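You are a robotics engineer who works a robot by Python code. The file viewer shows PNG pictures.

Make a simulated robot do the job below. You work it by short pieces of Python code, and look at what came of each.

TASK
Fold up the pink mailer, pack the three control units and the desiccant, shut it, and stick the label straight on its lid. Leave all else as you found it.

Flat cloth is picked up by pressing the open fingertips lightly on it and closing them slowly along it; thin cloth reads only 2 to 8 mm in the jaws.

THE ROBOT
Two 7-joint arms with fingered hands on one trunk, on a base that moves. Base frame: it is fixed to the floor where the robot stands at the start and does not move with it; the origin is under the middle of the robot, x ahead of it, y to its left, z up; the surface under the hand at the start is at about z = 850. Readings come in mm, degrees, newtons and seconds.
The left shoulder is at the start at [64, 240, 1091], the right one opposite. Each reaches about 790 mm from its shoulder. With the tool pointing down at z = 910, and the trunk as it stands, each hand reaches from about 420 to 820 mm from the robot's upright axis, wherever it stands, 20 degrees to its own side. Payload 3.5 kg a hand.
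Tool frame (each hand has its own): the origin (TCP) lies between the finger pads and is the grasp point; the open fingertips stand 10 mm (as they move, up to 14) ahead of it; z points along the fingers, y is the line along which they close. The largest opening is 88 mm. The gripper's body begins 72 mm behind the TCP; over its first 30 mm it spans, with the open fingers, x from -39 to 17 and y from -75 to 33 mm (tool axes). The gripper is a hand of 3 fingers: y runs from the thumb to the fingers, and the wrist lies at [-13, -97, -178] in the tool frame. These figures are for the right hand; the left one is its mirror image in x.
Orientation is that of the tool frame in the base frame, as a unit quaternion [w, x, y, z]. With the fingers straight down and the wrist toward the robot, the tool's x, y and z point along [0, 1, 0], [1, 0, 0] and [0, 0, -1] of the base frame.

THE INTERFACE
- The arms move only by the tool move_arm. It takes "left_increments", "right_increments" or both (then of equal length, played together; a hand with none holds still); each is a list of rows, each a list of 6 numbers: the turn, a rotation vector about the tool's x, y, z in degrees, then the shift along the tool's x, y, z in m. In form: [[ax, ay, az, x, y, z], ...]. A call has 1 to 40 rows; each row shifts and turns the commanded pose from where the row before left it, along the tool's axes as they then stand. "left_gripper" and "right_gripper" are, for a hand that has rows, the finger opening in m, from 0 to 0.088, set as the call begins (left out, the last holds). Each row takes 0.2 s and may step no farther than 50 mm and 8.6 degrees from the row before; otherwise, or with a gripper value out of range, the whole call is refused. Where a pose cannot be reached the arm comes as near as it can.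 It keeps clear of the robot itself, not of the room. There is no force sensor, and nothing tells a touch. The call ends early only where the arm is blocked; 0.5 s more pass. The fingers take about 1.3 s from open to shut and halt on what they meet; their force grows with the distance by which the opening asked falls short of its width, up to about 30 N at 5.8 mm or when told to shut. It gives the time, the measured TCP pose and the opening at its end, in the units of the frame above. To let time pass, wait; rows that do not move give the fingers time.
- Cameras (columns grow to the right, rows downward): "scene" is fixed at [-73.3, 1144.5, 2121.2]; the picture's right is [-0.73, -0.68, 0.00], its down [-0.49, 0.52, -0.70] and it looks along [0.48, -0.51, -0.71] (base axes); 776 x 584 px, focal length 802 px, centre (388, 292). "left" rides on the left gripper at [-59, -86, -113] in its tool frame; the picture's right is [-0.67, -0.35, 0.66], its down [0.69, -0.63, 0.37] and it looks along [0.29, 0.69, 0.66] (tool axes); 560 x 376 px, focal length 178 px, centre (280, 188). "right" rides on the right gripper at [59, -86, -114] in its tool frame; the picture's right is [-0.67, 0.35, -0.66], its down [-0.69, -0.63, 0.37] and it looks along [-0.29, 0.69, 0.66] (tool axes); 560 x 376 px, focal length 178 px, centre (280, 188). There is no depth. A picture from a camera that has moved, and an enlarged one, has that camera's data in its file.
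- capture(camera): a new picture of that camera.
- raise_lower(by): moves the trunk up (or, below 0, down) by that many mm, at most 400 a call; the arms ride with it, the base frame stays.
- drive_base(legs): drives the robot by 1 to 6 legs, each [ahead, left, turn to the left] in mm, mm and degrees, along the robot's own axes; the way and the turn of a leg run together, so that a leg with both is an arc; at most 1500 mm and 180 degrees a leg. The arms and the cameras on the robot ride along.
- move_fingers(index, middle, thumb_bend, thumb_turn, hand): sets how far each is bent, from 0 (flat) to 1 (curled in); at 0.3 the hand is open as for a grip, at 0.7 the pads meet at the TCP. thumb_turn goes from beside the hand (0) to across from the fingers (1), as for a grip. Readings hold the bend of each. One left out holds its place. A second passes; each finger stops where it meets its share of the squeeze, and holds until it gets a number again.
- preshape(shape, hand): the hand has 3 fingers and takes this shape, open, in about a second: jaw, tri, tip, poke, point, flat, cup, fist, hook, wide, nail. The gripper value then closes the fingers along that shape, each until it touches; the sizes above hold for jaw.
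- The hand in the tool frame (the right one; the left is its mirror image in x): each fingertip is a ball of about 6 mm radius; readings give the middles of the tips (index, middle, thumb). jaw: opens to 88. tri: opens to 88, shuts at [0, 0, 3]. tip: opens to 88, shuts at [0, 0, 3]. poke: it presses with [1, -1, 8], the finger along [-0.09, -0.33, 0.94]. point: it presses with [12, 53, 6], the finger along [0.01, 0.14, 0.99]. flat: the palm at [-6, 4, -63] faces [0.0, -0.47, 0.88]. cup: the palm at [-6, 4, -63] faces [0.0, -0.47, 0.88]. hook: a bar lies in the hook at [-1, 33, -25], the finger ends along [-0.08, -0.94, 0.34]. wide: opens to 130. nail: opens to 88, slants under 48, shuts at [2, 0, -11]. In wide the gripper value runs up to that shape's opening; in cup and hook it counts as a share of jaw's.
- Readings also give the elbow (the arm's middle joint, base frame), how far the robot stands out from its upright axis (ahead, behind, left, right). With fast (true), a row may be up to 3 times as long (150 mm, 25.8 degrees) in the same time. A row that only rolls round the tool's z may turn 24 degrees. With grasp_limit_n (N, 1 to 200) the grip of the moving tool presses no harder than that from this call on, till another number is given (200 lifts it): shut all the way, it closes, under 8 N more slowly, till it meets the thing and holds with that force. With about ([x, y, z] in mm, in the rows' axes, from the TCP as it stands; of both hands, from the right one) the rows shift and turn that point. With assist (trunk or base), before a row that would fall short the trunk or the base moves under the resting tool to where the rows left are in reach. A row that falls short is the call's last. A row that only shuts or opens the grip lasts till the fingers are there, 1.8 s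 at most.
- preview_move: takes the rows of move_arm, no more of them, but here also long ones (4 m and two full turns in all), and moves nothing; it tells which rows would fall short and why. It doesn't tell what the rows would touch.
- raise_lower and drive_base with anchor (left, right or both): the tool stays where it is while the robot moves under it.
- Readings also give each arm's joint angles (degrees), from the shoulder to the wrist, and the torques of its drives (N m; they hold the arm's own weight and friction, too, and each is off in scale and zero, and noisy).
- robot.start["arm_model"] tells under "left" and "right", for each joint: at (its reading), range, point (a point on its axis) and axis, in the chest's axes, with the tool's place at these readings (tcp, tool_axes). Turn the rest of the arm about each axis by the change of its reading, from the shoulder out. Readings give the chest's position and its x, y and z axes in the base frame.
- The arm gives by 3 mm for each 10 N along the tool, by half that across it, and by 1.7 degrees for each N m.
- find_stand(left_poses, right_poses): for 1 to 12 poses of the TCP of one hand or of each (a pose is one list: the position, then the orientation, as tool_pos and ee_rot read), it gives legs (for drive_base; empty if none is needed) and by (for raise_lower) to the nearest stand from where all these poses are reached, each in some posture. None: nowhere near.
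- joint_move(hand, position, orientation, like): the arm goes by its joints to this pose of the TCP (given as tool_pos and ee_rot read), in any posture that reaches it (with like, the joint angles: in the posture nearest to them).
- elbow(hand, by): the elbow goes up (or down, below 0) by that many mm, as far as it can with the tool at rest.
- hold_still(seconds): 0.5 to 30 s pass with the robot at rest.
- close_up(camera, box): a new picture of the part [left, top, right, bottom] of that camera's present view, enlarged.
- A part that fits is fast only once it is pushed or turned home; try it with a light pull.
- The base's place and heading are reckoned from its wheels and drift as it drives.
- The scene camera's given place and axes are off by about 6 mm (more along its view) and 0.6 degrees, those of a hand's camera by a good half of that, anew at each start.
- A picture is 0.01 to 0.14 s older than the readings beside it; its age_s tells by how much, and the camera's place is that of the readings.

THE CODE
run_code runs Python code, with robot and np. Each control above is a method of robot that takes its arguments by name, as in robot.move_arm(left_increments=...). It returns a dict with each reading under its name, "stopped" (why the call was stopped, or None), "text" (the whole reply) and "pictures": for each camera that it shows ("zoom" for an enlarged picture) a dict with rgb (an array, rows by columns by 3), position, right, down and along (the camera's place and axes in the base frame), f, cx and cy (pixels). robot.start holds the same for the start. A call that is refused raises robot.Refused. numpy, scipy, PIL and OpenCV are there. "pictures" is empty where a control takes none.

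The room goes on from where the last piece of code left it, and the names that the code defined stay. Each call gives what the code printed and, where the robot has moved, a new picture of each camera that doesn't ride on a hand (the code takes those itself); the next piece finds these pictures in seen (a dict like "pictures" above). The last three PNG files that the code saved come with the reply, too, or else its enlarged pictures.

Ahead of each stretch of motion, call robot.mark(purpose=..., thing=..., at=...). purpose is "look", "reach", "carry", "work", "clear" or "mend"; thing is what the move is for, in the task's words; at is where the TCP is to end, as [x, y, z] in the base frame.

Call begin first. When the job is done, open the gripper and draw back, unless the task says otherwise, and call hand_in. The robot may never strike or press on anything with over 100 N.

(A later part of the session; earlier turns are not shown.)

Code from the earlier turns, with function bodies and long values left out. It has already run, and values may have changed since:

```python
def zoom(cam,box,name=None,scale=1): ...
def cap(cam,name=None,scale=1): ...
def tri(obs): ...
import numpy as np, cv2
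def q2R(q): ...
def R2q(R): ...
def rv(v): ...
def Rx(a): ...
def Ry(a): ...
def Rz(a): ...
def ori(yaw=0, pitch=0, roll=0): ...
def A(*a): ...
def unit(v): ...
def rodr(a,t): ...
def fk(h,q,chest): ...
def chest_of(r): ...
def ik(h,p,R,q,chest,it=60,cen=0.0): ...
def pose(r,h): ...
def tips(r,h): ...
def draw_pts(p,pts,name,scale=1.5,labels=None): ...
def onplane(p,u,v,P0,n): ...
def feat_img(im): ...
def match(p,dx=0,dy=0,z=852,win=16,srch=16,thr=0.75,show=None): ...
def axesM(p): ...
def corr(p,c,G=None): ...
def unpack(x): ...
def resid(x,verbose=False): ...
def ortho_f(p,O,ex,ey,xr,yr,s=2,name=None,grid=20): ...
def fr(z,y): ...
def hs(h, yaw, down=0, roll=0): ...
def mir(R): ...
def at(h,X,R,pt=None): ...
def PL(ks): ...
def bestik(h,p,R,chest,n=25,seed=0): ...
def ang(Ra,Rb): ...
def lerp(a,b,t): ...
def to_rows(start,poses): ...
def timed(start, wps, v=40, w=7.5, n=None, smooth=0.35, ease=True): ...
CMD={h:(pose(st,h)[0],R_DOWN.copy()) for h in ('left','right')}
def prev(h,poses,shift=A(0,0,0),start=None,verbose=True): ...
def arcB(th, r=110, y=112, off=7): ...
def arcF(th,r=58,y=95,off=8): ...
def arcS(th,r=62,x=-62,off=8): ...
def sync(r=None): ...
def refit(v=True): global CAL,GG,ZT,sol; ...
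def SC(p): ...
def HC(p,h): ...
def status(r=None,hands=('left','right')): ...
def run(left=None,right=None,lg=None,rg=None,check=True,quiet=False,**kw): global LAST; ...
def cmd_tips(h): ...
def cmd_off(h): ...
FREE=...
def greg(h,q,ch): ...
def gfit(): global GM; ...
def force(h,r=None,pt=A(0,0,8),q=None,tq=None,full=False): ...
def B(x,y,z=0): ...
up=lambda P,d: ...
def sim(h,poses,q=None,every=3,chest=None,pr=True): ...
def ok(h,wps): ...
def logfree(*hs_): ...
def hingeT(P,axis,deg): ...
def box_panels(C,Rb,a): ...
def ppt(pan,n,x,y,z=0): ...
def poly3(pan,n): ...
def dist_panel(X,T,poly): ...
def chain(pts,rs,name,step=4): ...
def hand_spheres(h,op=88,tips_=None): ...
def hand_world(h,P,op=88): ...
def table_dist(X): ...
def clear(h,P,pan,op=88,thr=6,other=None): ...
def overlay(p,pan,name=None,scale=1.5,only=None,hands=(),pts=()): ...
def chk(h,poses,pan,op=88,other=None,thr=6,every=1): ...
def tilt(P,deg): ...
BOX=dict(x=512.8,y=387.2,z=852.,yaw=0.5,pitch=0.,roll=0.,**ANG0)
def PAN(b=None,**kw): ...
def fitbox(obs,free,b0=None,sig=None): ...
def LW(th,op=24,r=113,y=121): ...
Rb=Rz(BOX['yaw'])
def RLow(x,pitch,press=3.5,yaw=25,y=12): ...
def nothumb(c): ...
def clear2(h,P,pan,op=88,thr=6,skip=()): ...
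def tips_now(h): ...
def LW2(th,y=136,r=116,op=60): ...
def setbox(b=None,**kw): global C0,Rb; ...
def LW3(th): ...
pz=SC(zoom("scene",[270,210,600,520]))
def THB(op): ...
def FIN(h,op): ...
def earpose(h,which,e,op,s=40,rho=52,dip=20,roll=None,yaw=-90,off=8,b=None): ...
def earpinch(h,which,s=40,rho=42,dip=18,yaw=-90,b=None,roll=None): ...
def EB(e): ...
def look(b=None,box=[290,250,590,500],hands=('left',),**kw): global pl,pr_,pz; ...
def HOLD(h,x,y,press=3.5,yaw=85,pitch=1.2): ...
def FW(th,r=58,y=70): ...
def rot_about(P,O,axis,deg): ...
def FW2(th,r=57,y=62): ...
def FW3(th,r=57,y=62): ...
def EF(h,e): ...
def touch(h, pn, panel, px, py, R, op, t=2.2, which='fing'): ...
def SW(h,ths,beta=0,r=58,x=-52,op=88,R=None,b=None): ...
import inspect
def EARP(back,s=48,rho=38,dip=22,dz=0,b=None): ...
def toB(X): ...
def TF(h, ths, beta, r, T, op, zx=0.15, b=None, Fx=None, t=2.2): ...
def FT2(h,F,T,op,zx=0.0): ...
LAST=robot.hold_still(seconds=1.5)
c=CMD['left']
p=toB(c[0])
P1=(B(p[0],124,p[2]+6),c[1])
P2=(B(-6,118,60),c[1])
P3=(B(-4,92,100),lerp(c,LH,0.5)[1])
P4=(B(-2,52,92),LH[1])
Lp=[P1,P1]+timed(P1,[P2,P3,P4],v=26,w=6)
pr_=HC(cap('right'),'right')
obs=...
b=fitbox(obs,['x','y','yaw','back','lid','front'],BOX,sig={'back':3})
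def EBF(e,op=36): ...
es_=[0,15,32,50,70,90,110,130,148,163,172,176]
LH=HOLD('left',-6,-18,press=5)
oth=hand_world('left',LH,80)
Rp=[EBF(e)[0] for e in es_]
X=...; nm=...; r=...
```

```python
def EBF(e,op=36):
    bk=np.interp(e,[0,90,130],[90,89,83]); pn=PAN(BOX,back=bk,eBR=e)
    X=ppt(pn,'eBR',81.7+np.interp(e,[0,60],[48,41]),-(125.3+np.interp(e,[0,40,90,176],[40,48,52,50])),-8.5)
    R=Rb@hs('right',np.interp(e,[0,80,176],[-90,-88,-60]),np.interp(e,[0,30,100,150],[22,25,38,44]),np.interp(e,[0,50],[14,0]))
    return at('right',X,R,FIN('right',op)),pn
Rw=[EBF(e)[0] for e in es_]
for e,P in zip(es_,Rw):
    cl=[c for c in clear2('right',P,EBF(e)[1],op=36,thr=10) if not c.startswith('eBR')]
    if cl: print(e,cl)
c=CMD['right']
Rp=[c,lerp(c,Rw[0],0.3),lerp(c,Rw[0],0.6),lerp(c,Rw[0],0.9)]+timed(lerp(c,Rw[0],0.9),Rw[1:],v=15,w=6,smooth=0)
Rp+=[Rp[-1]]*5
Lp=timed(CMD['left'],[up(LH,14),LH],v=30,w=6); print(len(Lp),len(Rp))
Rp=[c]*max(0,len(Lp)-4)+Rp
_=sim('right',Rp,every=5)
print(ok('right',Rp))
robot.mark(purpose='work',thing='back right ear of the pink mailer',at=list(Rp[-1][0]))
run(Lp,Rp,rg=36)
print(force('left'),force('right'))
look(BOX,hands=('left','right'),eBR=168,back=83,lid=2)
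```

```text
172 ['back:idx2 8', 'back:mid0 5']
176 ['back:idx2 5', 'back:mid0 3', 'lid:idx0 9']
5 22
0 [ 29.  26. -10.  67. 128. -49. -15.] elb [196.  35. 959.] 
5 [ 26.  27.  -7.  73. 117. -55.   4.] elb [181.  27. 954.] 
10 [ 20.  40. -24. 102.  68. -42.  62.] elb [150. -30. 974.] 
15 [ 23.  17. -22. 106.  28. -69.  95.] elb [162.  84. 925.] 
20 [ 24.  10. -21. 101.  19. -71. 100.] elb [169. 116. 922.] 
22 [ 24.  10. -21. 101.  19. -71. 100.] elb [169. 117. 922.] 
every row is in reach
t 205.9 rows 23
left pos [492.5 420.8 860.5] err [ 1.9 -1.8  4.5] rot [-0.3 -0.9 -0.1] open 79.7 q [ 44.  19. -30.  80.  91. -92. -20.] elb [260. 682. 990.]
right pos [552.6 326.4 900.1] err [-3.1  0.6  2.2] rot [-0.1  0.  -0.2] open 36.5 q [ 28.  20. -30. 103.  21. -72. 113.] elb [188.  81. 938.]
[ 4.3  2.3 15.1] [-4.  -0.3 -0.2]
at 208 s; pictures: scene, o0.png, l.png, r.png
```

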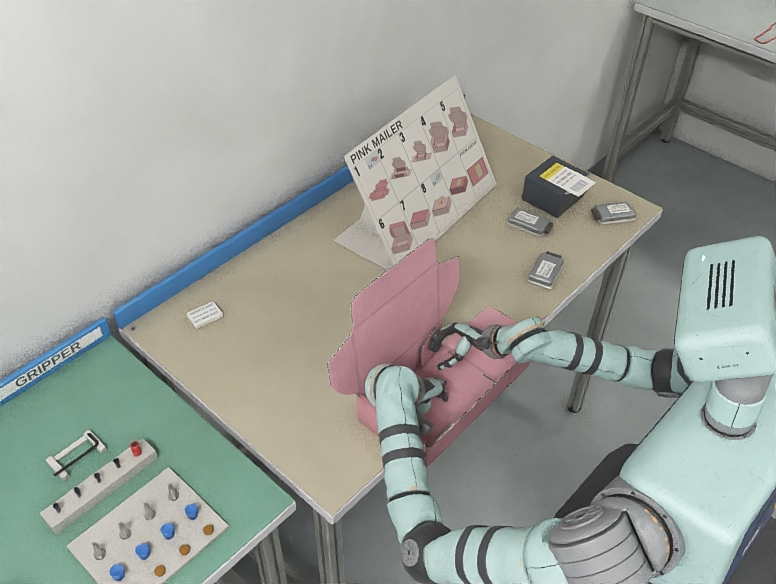

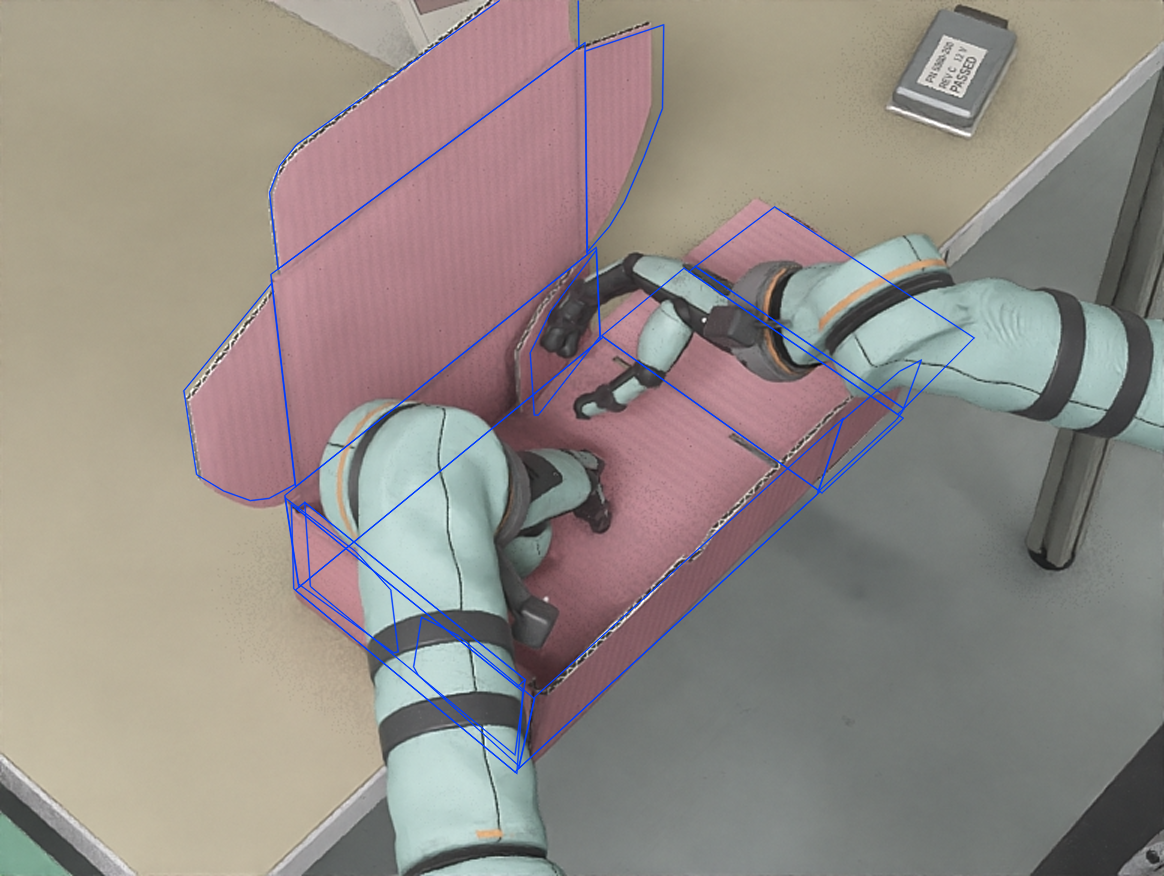

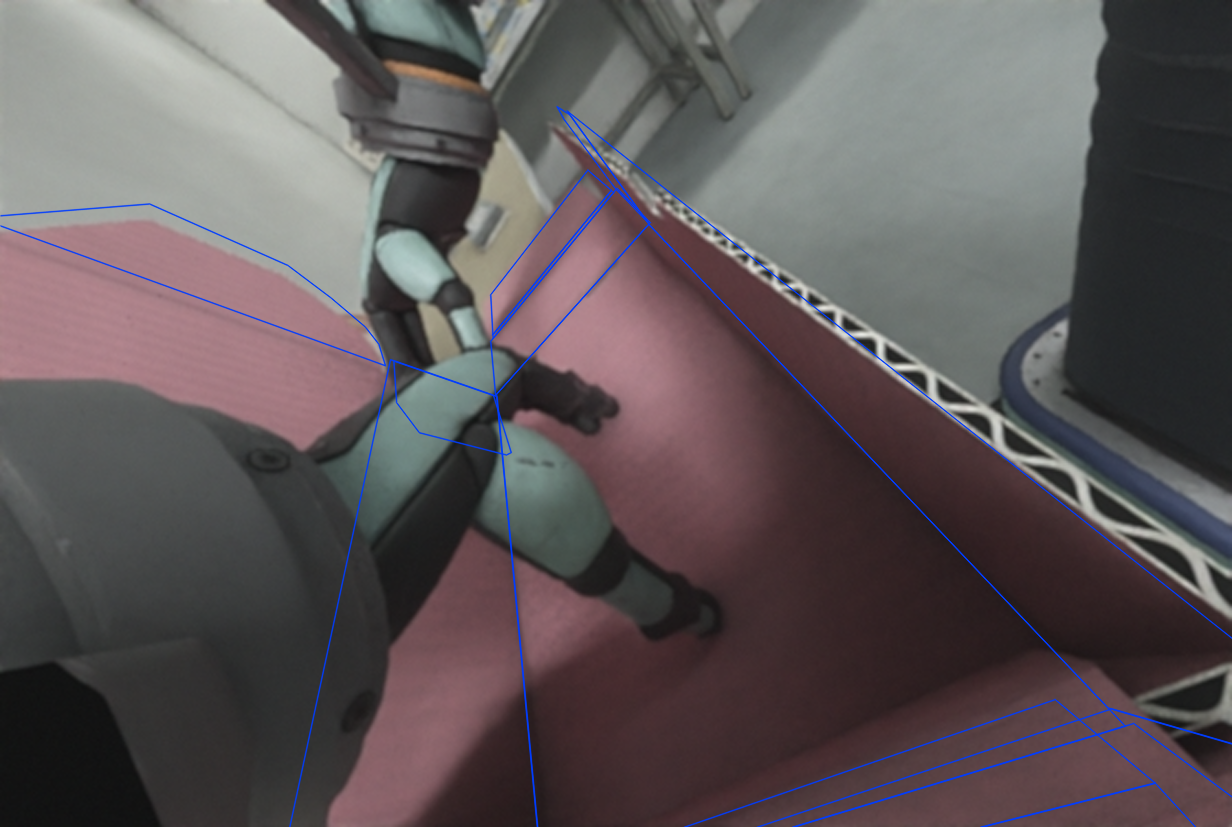

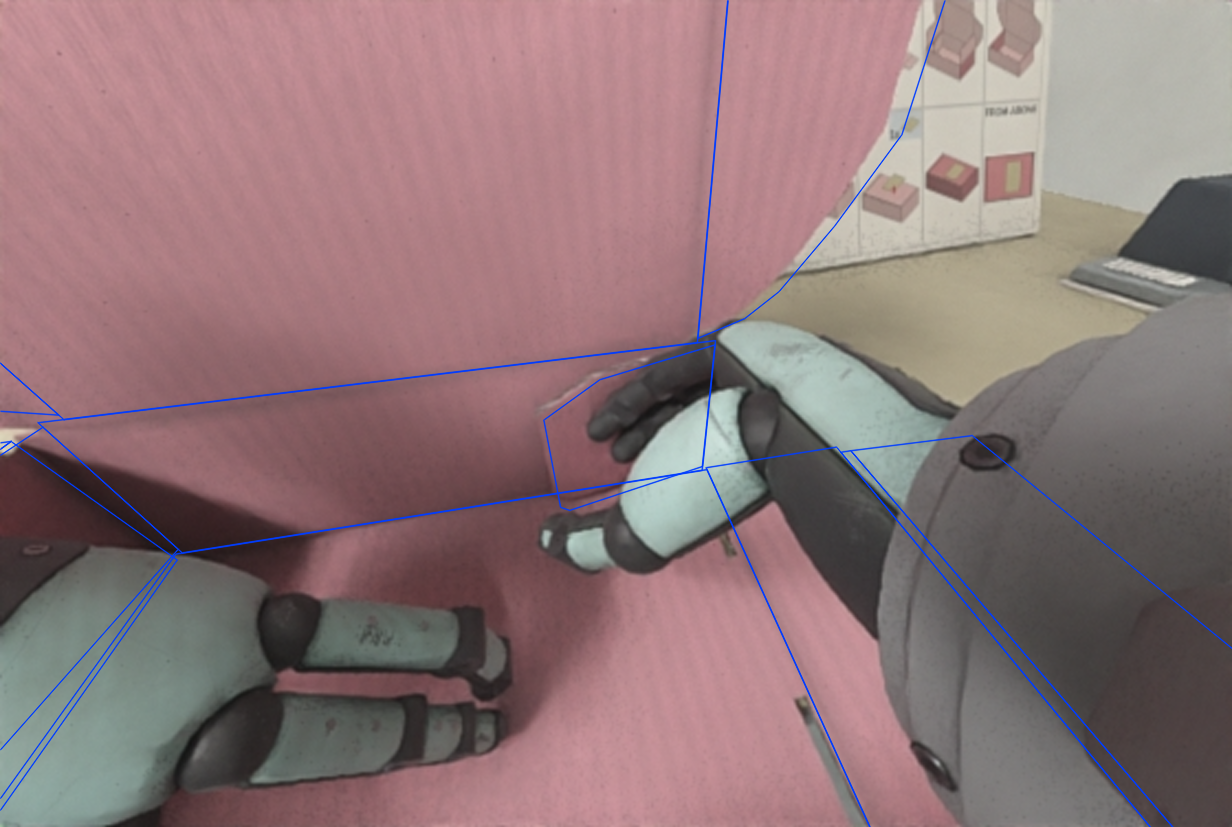

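```python
obs=[(pz,1.5,[('iR',76,-283,756,199),('lid',316,-117.3,580,43),('lid',316,117.3,272,281),('floor',58,-122,615,358),('floor',-28,-122,731,436),('floor',81.7,128,294,594),('front',-156.5,125.3,538,693),('eBR',139,-202.5,517,349)]),
     (pr_,2.2,[('floor',-28,-122,800,698),('floor',28,-122,732,554),('eBR',139,-202.5,541,410)])]
b=fitbox(obs,['x','y','yaw','back','lid','front','eBR'],{**BOX,'eBR':168,'back':84},sig={'back':3,'front':3})
setbox(b)
def EFR(e):
    fw=np.interp(e,[0,20,90,130],[86,91,90,86]); 
    return earpose('right','F',e,60,s=np.interp(e,[0,60],[40,38]),rho=np.interp(e,[0,90,132],[57,50,46]),dip=np.interp(e,[0,90],[14,18]),roll=0,yaw=np.interp(e,[0,60,110],[-72,-84,-90]),off=np.interp(e,[0,60],[10,8]),b={**BOX,'front':fw}),PAN(BOX,front=fw,eFR=e,eBR=104)
ee=[0,20,40,60,80,100,118,132]
for e in ee:
    P,pn=EFR(e); print(e,toB(P[0]).round(),toB(P[0]+P[1]@THB(60)).round(),clear2('right',P,pn,op=60,thr=8))
PP=earpinch('right','F',b={**BOX,'front':86}); print(toB(PP[0]).round())
c=CMD['right']; print(toB(c[0]).round())
```

```text
{'x': 506.2, 'y': 390.4, 'yaw': 1.3, 'back': 84.0, 'lid': 2.3, 'front': 85.2, 'eBR': 170.6} res [ 0.7 -0.6 -0.8 -0.5  1.1  0.3  0.6  0.3  0.4  0.2 -0.2 -0.8  0.5 -0.5  0.4 -0.2 -0.8  0.7 -1.2 -1.7 -1.3 -0.1]
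0 [-130. -174.   42.] [-164. -160.   41.] ['eFR:idx2 2', 'eFR:mid1 -0']
20 [-106. -174.   42.] [-141. -163.   41.] ['eFR:idx2 2', 'eFR:mid2 3']
40 [ -89. -168.   41.] [-125. -160.   40.] ['eFR:idx2 0', 'eFR:mid2 3']
60 [ -76. -157.   41.] [-112. -151.   40.] ['eFR:idx2 -1', 'eFR:mid2 2']
80 [ -69. -142.   41.] [-105. -138.   40.] ['eFR:idx2 -1', 'eFR:mid2 3']
100 [ -69. -126.   42.] [-105. -123.   41.] ['eFR:idx2 -1', 'eFR:mid2 3']
118 [ -74. -113.   43.] [-111. -110.   42.] ['eFR:idx2 -1', 'eFR:mid2 3']
132 [ -81. -103.   44.] [-117. -101.   43.] ['eFR:idx2 -1', 'eFR:mid2 2']
[-83. -86.  41.]
[ 48. -66.  46.]
at 208 s; pictures: none, as the robot has not moved
```

```python
c=CMD['right']; E=[EFR(e)[0] for e in ee]
Ra=Rb@hs('right',-80,32,0); Rc=Rb@hs('right',-88,22,0)
W=[(B(28,-78,50),lerp(c,(c[0],Ra),0.15)[1],22),(B(8,-125,58),lerp(c,(c[0],Ra),0.6)[1]),(B(-10,-195,60),Ra),(B(-55,-232,54),Rc),(B(-112,-226,46),Rb@hs('right',-80,16,0)),(E[0][0]+Rb@A(-6,-18,0),E[0][1],20)]
Rp=timed(c,W,v=30,w=7,ease=False,smooth=0.25); n1=len(Rp)
Rp+=timed(Rp[-1],[(E[0][0]+Rb@A(-2,0,0),E[0][1])]+E[1:]+[lerp(E[-1],PP,0.6),PP],v=14,w=6,smooth=0,ease=False)
print(n1,len(Rp))
pn=PAN(BOX,eBR=104)
for i,P in enumerate(Rp[:n1+1]):
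    cl=clear2('right',P,pn,op=60,thr=6)
    if cl: print(i,toB(P[0]).round(),cl)
_=sim('right',Rp,every=4); print(ok('right',Rp))
```

```text
12 24
0 [ 31. -78.  50.] ['eBR:idx0 -2', 'eBR:mid1 -8']
1 [ 19. -99.  54.] ['eBR:idx2 -6', 'eBR:mid2 -7']
10 [-125. -207.   44.] ['eFR:idx2 3']
12 [-133. -179.   42.] ['eFR:idx2 5', 'eFR:mid1 3']
0 [ 26.  23. -29. 106.  25. -68. 109.] elb [176.  54. 941.] 
4 [ 22.  56. -34. 106.  58. -26.  80.] elb [ 145.  -85. 1032.] 
8 [ 38.  80. -79. 108.  58.  32.  69.] elb [ 149. -132. 1146.] 
12 [ 19.  73. -67. 120.  90.  37.  26.] elb [ 109. -129. 1092.] 
16 [ 29.  70. -68. 111.  79.  24.  47.] elb [ 147. -117. 1091.] 
20 [ 38.  65. -72. 106.  69.  17.  61.] elb [ 186.  -96. 1086.] 
23 [ 31.  59. -63. 108.  74.  10.  50.] elb [ 173.  -82. 1047.] 
every row is in reach
at 210 s; pictures: scene
```

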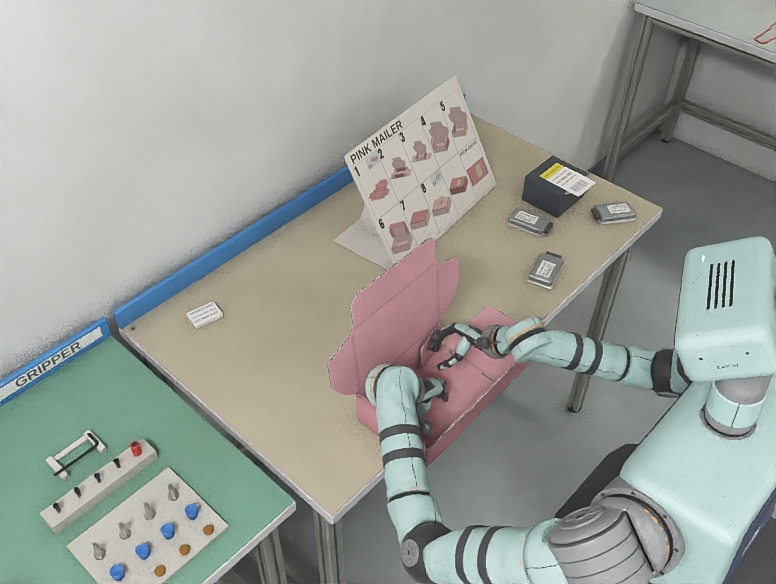

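```python
print(robot.preview_move(right_increments=to_rows(CMD['right'],Rp))['text'])
am=robot.start['arm_model']['right']; print([j['range'] for j in am['joints']] if 'joints' in am else am)
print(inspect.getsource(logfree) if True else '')
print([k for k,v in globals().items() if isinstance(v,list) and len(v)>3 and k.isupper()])
```

```text
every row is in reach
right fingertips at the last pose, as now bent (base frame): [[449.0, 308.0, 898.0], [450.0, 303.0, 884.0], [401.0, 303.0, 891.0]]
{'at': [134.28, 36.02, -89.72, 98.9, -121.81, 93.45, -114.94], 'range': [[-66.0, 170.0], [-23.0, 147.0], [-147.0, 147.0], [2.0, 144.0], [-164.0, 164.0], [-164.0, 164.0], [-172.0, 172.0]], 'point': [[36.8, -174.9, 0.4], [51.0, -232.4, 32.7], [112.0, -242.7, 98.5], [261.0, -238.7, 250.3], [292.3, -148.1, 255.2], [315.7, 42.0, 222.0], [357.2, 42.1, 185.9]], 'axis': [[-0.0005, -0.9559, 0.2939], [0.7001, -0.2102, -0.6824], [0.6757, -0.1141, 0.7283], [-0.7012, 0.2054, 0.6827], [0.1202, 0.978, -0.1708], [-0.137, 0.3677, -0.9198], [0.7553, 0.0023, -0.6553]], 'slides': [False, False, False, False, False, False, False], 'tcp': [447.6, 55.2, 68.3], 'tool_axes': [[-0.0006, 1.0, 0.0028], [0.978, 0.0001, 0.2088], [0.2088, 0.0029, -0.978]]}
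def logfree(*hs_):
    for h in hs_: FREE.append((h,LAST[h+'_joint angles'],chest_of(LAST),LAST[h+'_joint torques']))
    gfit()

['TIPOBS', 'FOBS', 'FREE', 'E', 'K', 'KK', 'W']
at 212 s; pictures: scene
```

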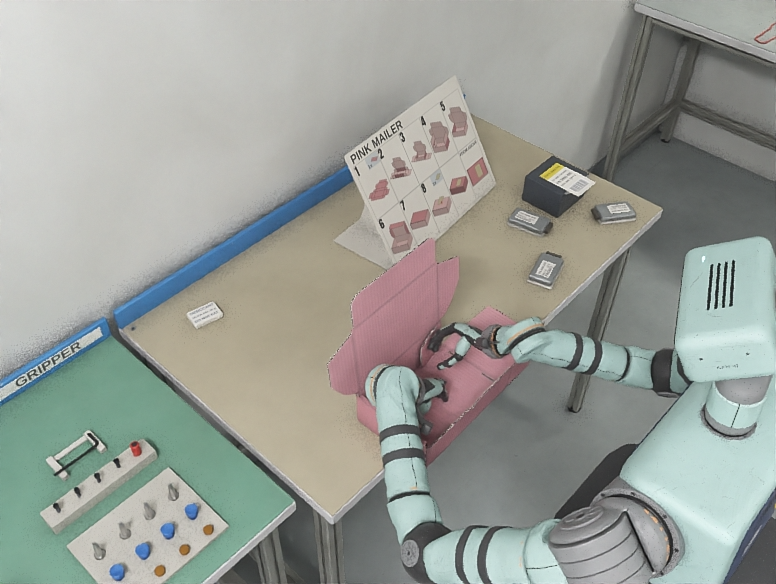

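```python
for f in FREE[-14:]: print(f[0],np.round(f[1]))
def scan(h,P,q0,ch=None):
    # family of postures for a pose, by q3
    ch=ch or chest_of(LAST); out=[]
    for q2 in (10,25,40,55):
        q=np.array(q0,float); q[1]=q2; q[2]=-q2*0.6
        for s in range(3): q,e,ea,pts=ik(h,P[0],P[1],q,ch,20,0)
        out.append((q.round().astype(int).tolist(),int(pts[3][2]),round(e)))
    return out
for e in (0,60,132):
    print(e); 
    for o in scan('right',EFR(e)[0],[10,30,-20,115,20,-40,90]): print('  ',o)
```

```text
left [-24.  84.  61. 129. 116. -95.  58.]
right [ 134.   36.  -90.   99. -122.   94. -115.]
left [-24.  92.  48. 123. 111. -86.  55.]
right [ 131.   32.  -98.   92. -112.   81. -115.]
left [ 44.  54. -28.  85.  90. -60. 119.]
left [ 65.  35. -46.  47.  73. -64.  12.]
right [ 103.   48. -105.  109. -140.   52. -119.]
right [ 60.  49. -42.  82.  76. -83.  38.]
left [ 48.  28. -11.  54.  88. -68. 105.]
0
   ([-9, 49, -24, 119, 46, -3, 72], 991, 0)
   ([-9, 50, -25, 119, 35, -2, 83], 992, 0)
   ([-9, 50, -25, 119, 28, -2, 91], 993, 0)
   ([-9, 50, -25, 119, 22, -2, 97], 994, 0)
60
   ([24, 66, -57, 108, 59, 13, 69], 1065, 0)
   ([21, 64, -52, 108, 49, 10, 79], 1056, 0)
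   ([20, 63, -50, 107, 42, 9, 85], 1051, 0)
   ([19, 63, -49, 107, 38, 9, 90], 1048, 0)
132
   ([29, 60, -59, 109, 65, 6, 63], 1051, 0)
   ([27, 60, -57, 108, 54, 5, 75], 1045, 0)
   ([27, 59, -56, 108, 47, 4, 81], 1042, 0)
   ([26, 59, -55, 108, 43, 4, 86], 1041, 0)
at 212 s; pictures: none, as the robot has not moved
```

```python
def EFR(e,dip=62):
    fw=np.interp(e,[0,20,90,130],[86,91,90,86]); pn=PAN(BOX,front=fw,eFR=e,eBR=104)
    R=Rb@hs('right',np.interp(e,[0,110],[-76,-90]),dip,0)
    X=ppt(pn,'eFR',-(81.7+36),-(125.3+np.interp(e,[0,90,132],[50,48,44])),-8.5)
    P=at('right',X,R,FIN('right',60)); n=-pn['eFR'][0][:3,2]
    for it in range(4):   # back off until the nearest part of the fingers just touches
        Xh,r,nm=hand_world('right',P,60); k=np.array([s[:3] in('idx','mid') for s in nm]); d=(dist_panel(Xh[k],*pn['eFR'])-r[k]).min()
        P=(P[0]+n*(0.5-d),P[1])
    return P,pn
for dip in (50,62,72):
    print(dip,[scan('right',EFR(e,dip)[0],[20,30,-20,110,20,-60,90])[1] for e in (0,60,132)])
for e in ee:
    P,pn=EFR(e); print(e,toB(P[0]).round(),toB(P[0]+P[1]@FIN('right',60)).round(),clear2('right',P,pn,op=60,thr=8))
```

```text
50 [([-4, 40, -17, 134, 44, -65, 85], 959, 0), ([10, 45, -22, 122, 54, -59, 77], 976, 0), ([16, 41, -28, 121, 55, -62, 77], 968, 0)]
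62 [([1, 36, -20, 137, 43, -86, 89], 945, 0), ([14, 41, -23, 125, 52, -78, 83], 967, 0), ([20, 37, -29, 123, 52, -81, 82], 961, 0)]
72 [([6, 32, -23, 137, 44, -104, 93], 933, 0), ([17, 37, -25, 126, 51, -94, 86], 960, 0), ([23, 33, -31, 124, 51, -96, 85], 956, 0)]
0 [-136. -166.   39.] [-101. -175.   35.] ['eFR:idx1 8', 'eFR:mid1 0']
20 [-109. -168.   40.] [ -74. -176.   36.] ['eFR:idx2 1', 'eFR:mid1 4']
40 [ -95. -165.   40.] [ -59. -171.   36.] ['eFR:idx2 0']
60 [ -82. -157.   40.] [ -46. -161.   36.] ['eFR:idx2 0']
80 [ -72. -145.   40.] [ -37. -148.   36.] ['eFR:idx2 1']
100 [ -70. -130.   41.] [ -34. -131.   37.] ['eFR:idx2 0']
118 [ -73. -116.   42.] [ -37. -116.   38.] ['eFR:idx2 0']
132 [ -79. -105.   43.] [ -43. -105.   39.] ['eFR:idx2 0']
at 212 s; pictures: none, as the robot has not moved
```

```python
c=CMD['right']; E=[EFR(e,46)[0] for e in ee]
PP=earpinch('right','F',s=44,rho=39,dip=46,b={**BOX,'front':86},roll=2)
Ra=Rb@hs('right',-80,45,0); Rc=Rb@hs('right',-88,46,0)
W=[(B(28,-78,50),lerp(c,(c[0],Ra),0.15)[1],22),(B(8,-125,58),lerp(c,(c[0],Ra),0.6)[1]),(B(-10,-195,60),Ra),(B(-55,-230,54),Rc),(B(-115,-224,46),Rb@hs('right',-82,46,0)),(E[0][0]+Rb@A(-7,-20,0),E[0][1],20)]
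Rp=timed(c,W,v=30,w=7,ease=False,smooth=0.25); n1=len(Rp)
Rp+=timed(Rp[-1],[(E[0][0]+Rb@A(-3,0,0),E[0][1])]+E[1:]+[lerp(E[-1],PP,0.6),PP],v=14,w=6,smooth=0,ease=False)
pn=PAN(BOX,eBR=104)
for i,P in enumerate(Rp[:n1+1]):
    cl=clear2('right',P,pn,op=60,thr=6)
    if cl: print(i,toB(P[0]).round(),cl)
print(clear2('right',PP,PAN(BOX,eFR=135,eBR=104),op=60,thr=10))
_=sim('right',Rp,every=6)
robot.mark(purpose='work',thing='front right ear of the pink mailer',at=list(PP[0]))
run(right=Rp,rg=60)
print(force('left'),force('right'))
look(BOX,hands=('right',),eBR=104,eFR=140)
```

```text
0 [ 31. -78.  50.] ['eBR:idx0 -1', 'eBR:mid1 -8']
1 [  18. -100.   54.] ['eBR:idx2 -7', 'eBR:mid2 -5']
10 [-130. -203.   42.] ['eFR:idx2 1']
12 [-138. -174.   39.] ['eFR:mid1 5']
['eFR:idx2 -7', 'eFR:mid2 -5']
0 [ 26.  23. -30. 106.  25. -70. 109.] elb [179.  56. 942.] 
6 [ 19.  66. -31. 111.  74. -33.  63.] elb [ 126. -115. 1070.] 
12 [ -5.  49. -20. 133.  40. -53.  89.] elb [ 24. -74. 989.] 
18 [ 15.  50. -29. 119.  56. -48.  77.] elb [118. -69. 998.] 
22 [ 18.  44. -32. 120.  52. -53.  78.] elb [133. -42. 978.] 
t 216.9 rows 23
left pos [489.5 418.  860.6] err [-1.1 -4.6  4.6] rot [-0.4 -0.7 -0.1] open 79.4 q [ 44.  19. -30.  81.  92. -92. -20.] elb [259. 684. 989.]
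right pos [425.  297.3 899.3] err [ 0.5 -2.8  1.2] rot [-0.2 -0.1 -0. ] open 60.9 q [ 18.  46. -33. 122.  52. -52.  80.] elb [134. -50. 985.]
[-4.6  2.2 17.9] [-0.5 -6.9  0.6]
at 218 s; pictures: scene, o0.png, r.png
```

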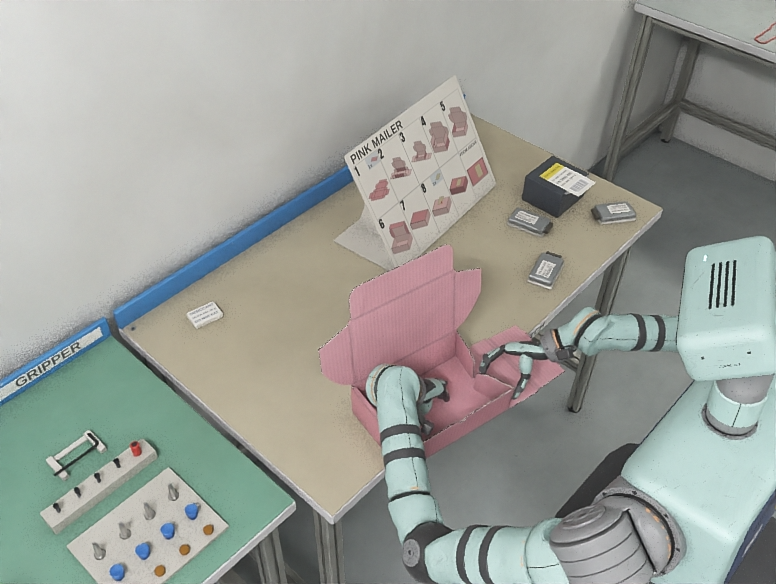

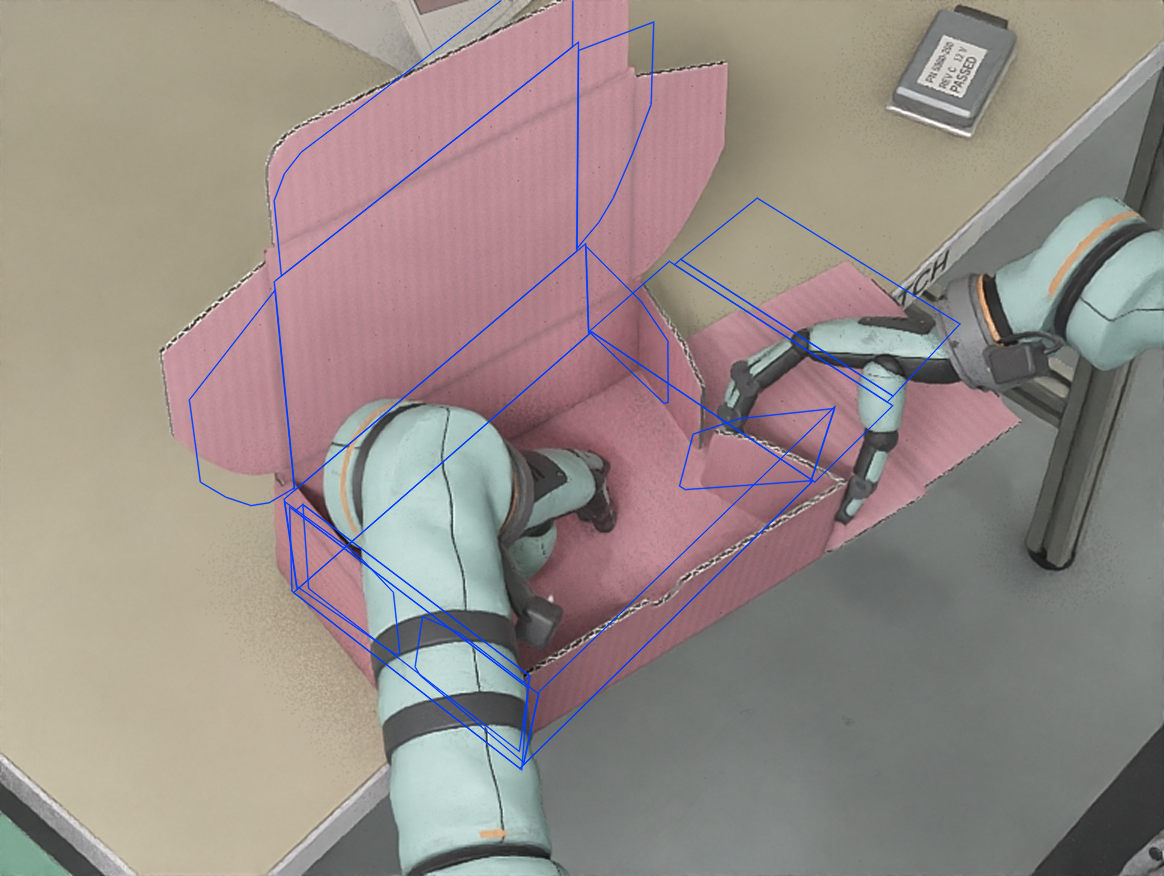

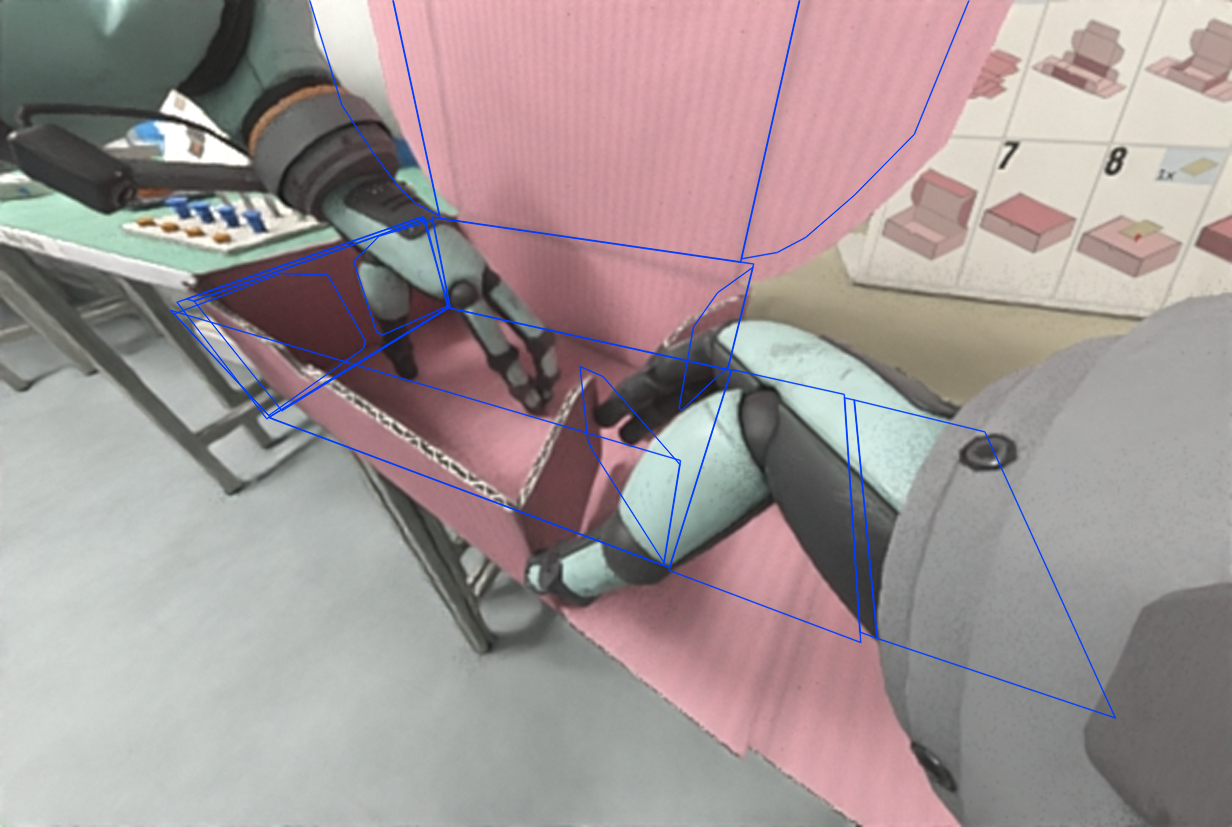

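```python
obs=[(pz,1.5,[('iR',76,-283,847,263),('iR',-76,-283,1019,424),('lid',316,-117.3,632,68),('lid',316,117.3,266,251),('floor',81.7,128,277,571),('front',-156.5,125.3,527,676),('front',-156.5,-125.3,843,484),('back',156.5,-125.3,640,281),('eBR',139,-202.5,704,386),('eFR',-139,-202.5,712,432),('eFR',-88.5,-202.5,700,481),('floor',81.7,-128,640,365)]),
     (pr_,2.2,[('front',-156.5,-125.3,517,508),('front',-156.5,125.3,197,290),('eFR',-139,-202.5,590,376),('sR',-83,-204,745,755),('back',156.5,-125.3,745,293)])]
b=fitbox(obs,['x','y','yaw','back','lid','front','eBR','eFR'],{**BOX,'yaw':-14,'x':498,'eBR':108,'eFR':110},sig={'back':3,'front':3})
setbox(b); overlay(pz,PAN(b),'o0.png'); overlay(pr_,PAN(b),'r.png',2.2)
print([toB(t).round() for t in tips(LAST,'right')],[toB(t).round() for t in tips(LAST,'left')])
```

```text
{'x': 497.9, 'y': 404.9, 'yaw': -11.3, 'back': 85.6, 'lid': -0.9, 'front': 85.7, 'eBR': 101.1, 'eFR': 113.3} res [ -0.5  -1.5   0.7  -1.6   0.5  -0.3  -1.2   0.6   0.6  -2.1 -31.5  14.6   0.4  -3.4   0.4  -2.3   0.2   0.7  -0.   -0.8  -0.2   0.8   0.8   0.2  -0.1  -1.  -10.7  -6.1
   0.1   0.1  -1.9   0.3   1.5  -2.9]
[array([ -18., -107.,   49.]), array([ -14., -115.,   40.]), array([ -88., -132.,   42.])] [array([ -2., -37.,   7.]), array([ 10., -35.,   6.]), array([-25.,  59.,   7.])]
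at 218 s; pictures: o0.png, r.png
```

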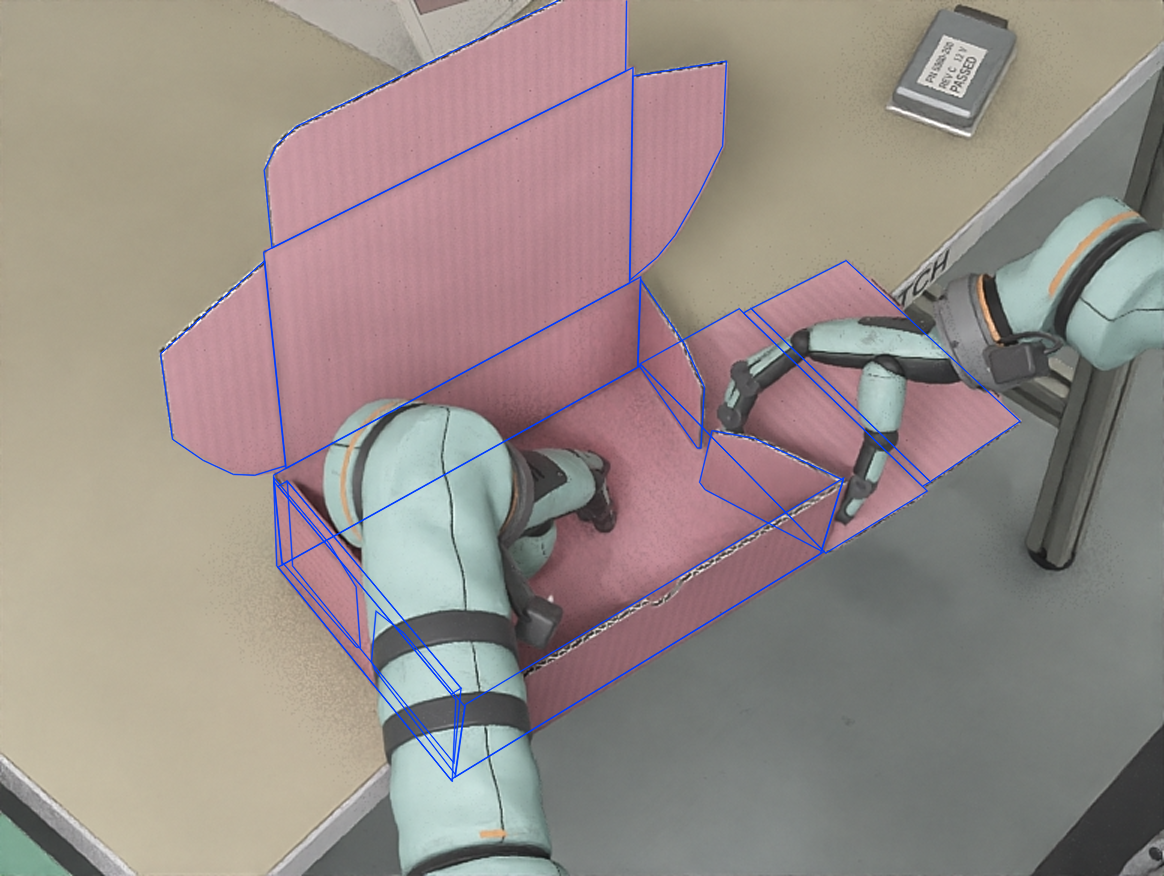

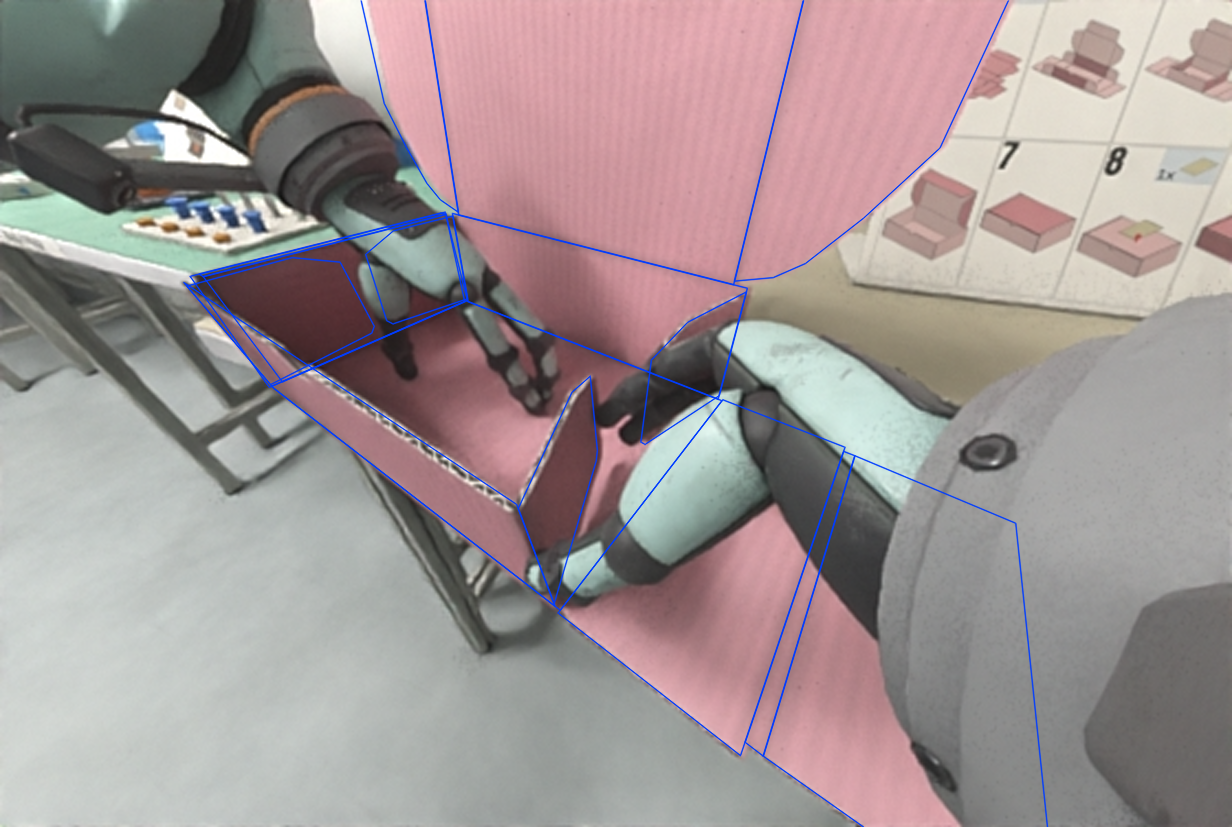

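```python
c=CMD['right']; print(toB(c[0]).round())
PP=earpinch('right','F',s=44,rho=38,dip=46,b={**BOX,'front':86},roll=2); p=toB(PP[0]); print(p.round())
W=[(B(-62,-124,46),lerp(c,PP,0.4)[1]),(B(-76,-118,46),lerp(c,PP,0.8)[1]),(B(-80,-102,p[2]),PP[1]),PP]
Rp=timed(c,W,v=11,w=5,smooth=0.2); print(len(Rp))
for P in Rp: print(toB(P[0]+P[1]@THB(80)).round(),toB(P[0]+P[1]@FIN('right',80)).round(),[x for x in clear2('right',P,PAN(BOX),op=80,thr=6) if 'eFR' not in x])
robot.mark(purpose='mend',thing='front right ear of the pink mailer',at=list(PP[0]))
run(right=Rp,rg=80)
print(force('left'),force('right'))
look(BOX,hands=('right',),eFR=135)
```

```text
[ -51. -117.   46.]
[-84. -89.  46.]
7
[-101. -128.   43.] [ -11. -109.   43.] []
[-110. -128.   43.] [ -18. -115.   43.] []
[-119. -122.   43.] [ -27. -114.   43.] []
[-124. -113.   43.] [ -31. -109.   43.] []
[-126. -103.   43.] [ -34. -101.   43.] []
[-129.  -93.   43.] [-36. -92.  43.] []
[-130.  -89.   43.] [-38. -87.  43.] []
t 220.3 rows 7
left pos [489.5 421.4 860.5] err [-1.1 -1.2  4.5] rot [-0.4 -0.8 -0.4] open 77.9 q [ 44.  19. -30.  80.  92. -92. -20.] elb [259. 683. 991.]
right pos [398.5 335.3 899. ] err [0.3 1.6 0.9] rot [ 0.2 -0.2  0.1] open 80.8 q [ 10.  30. -33. 129.  31. -69.  96.] elb [ 94.  17. 931.]
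[-1.4  2.1 18.2] [-1.2 -0.5  0.8]
at 221 s; pictures: scene, o0.png, r.png
```

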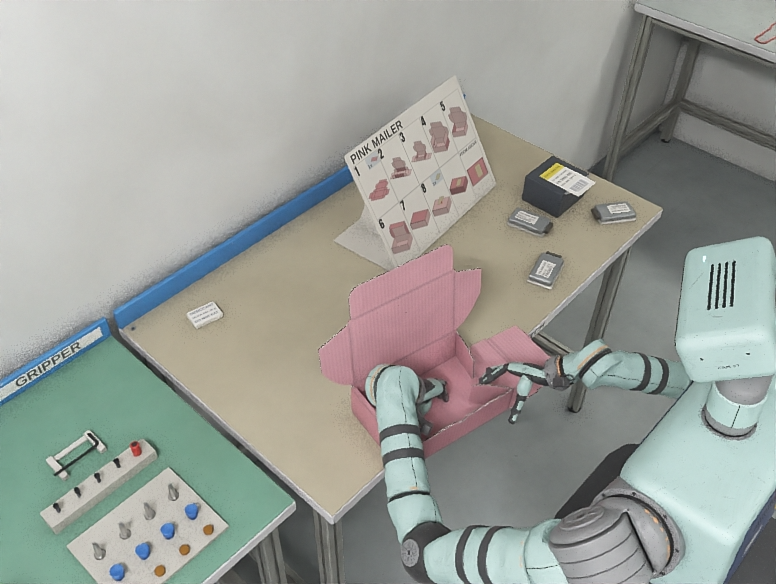

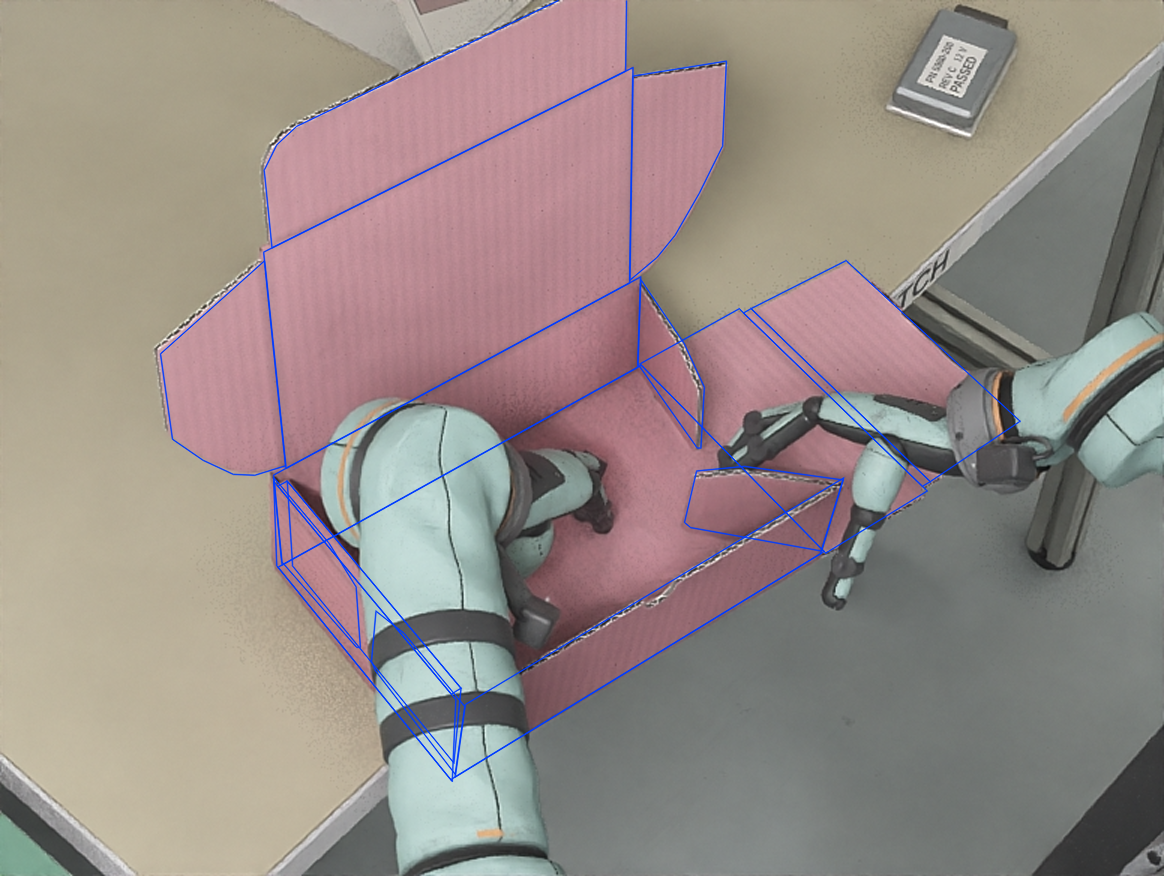

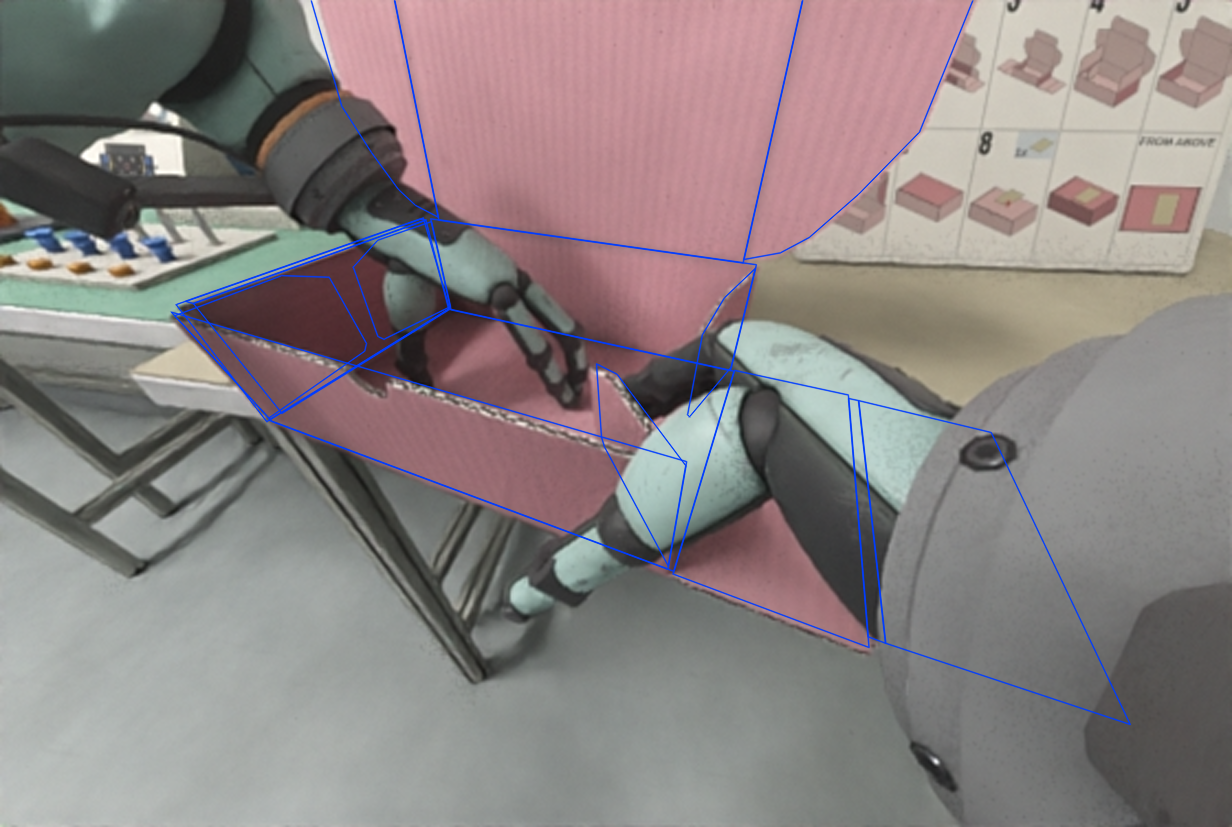

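```python
robot.mark(purpose='work',thing='front right ear of the pink mailer',at=list(PP[0]))
run(right=[PP]*11,rg=0,grasp_limit_n=200)
print([toB(t).round() for t in tips(LAST,'right')])
look(BOX,hands=('right',),eFR=172)
```

```text
t 227.3 rows 11
left pos [491.2 420.  861.1] err [ 0.6 -2.6  5.1] rot [-0.  -0.8  0.3] open 77.8 q [ 45.  19. -30.  80.  91. -91. -20.] elb [260. 684. 992.]
right pos [399.3 331.6 900.2] err [ 1.1 -2.1  2.1] rot [ 0.2 -0.4  0.1] open 8.1 q [ 10.  30. -33. 129.  31. -69.  96.] elb [ 92.  17. 934.]
[array([-60., -85.,  50.]), array([-61., -94.,  39.]), array([-75., -91.,  49.])]
at 228 s; pictures: scene, o0.png, r.png
```

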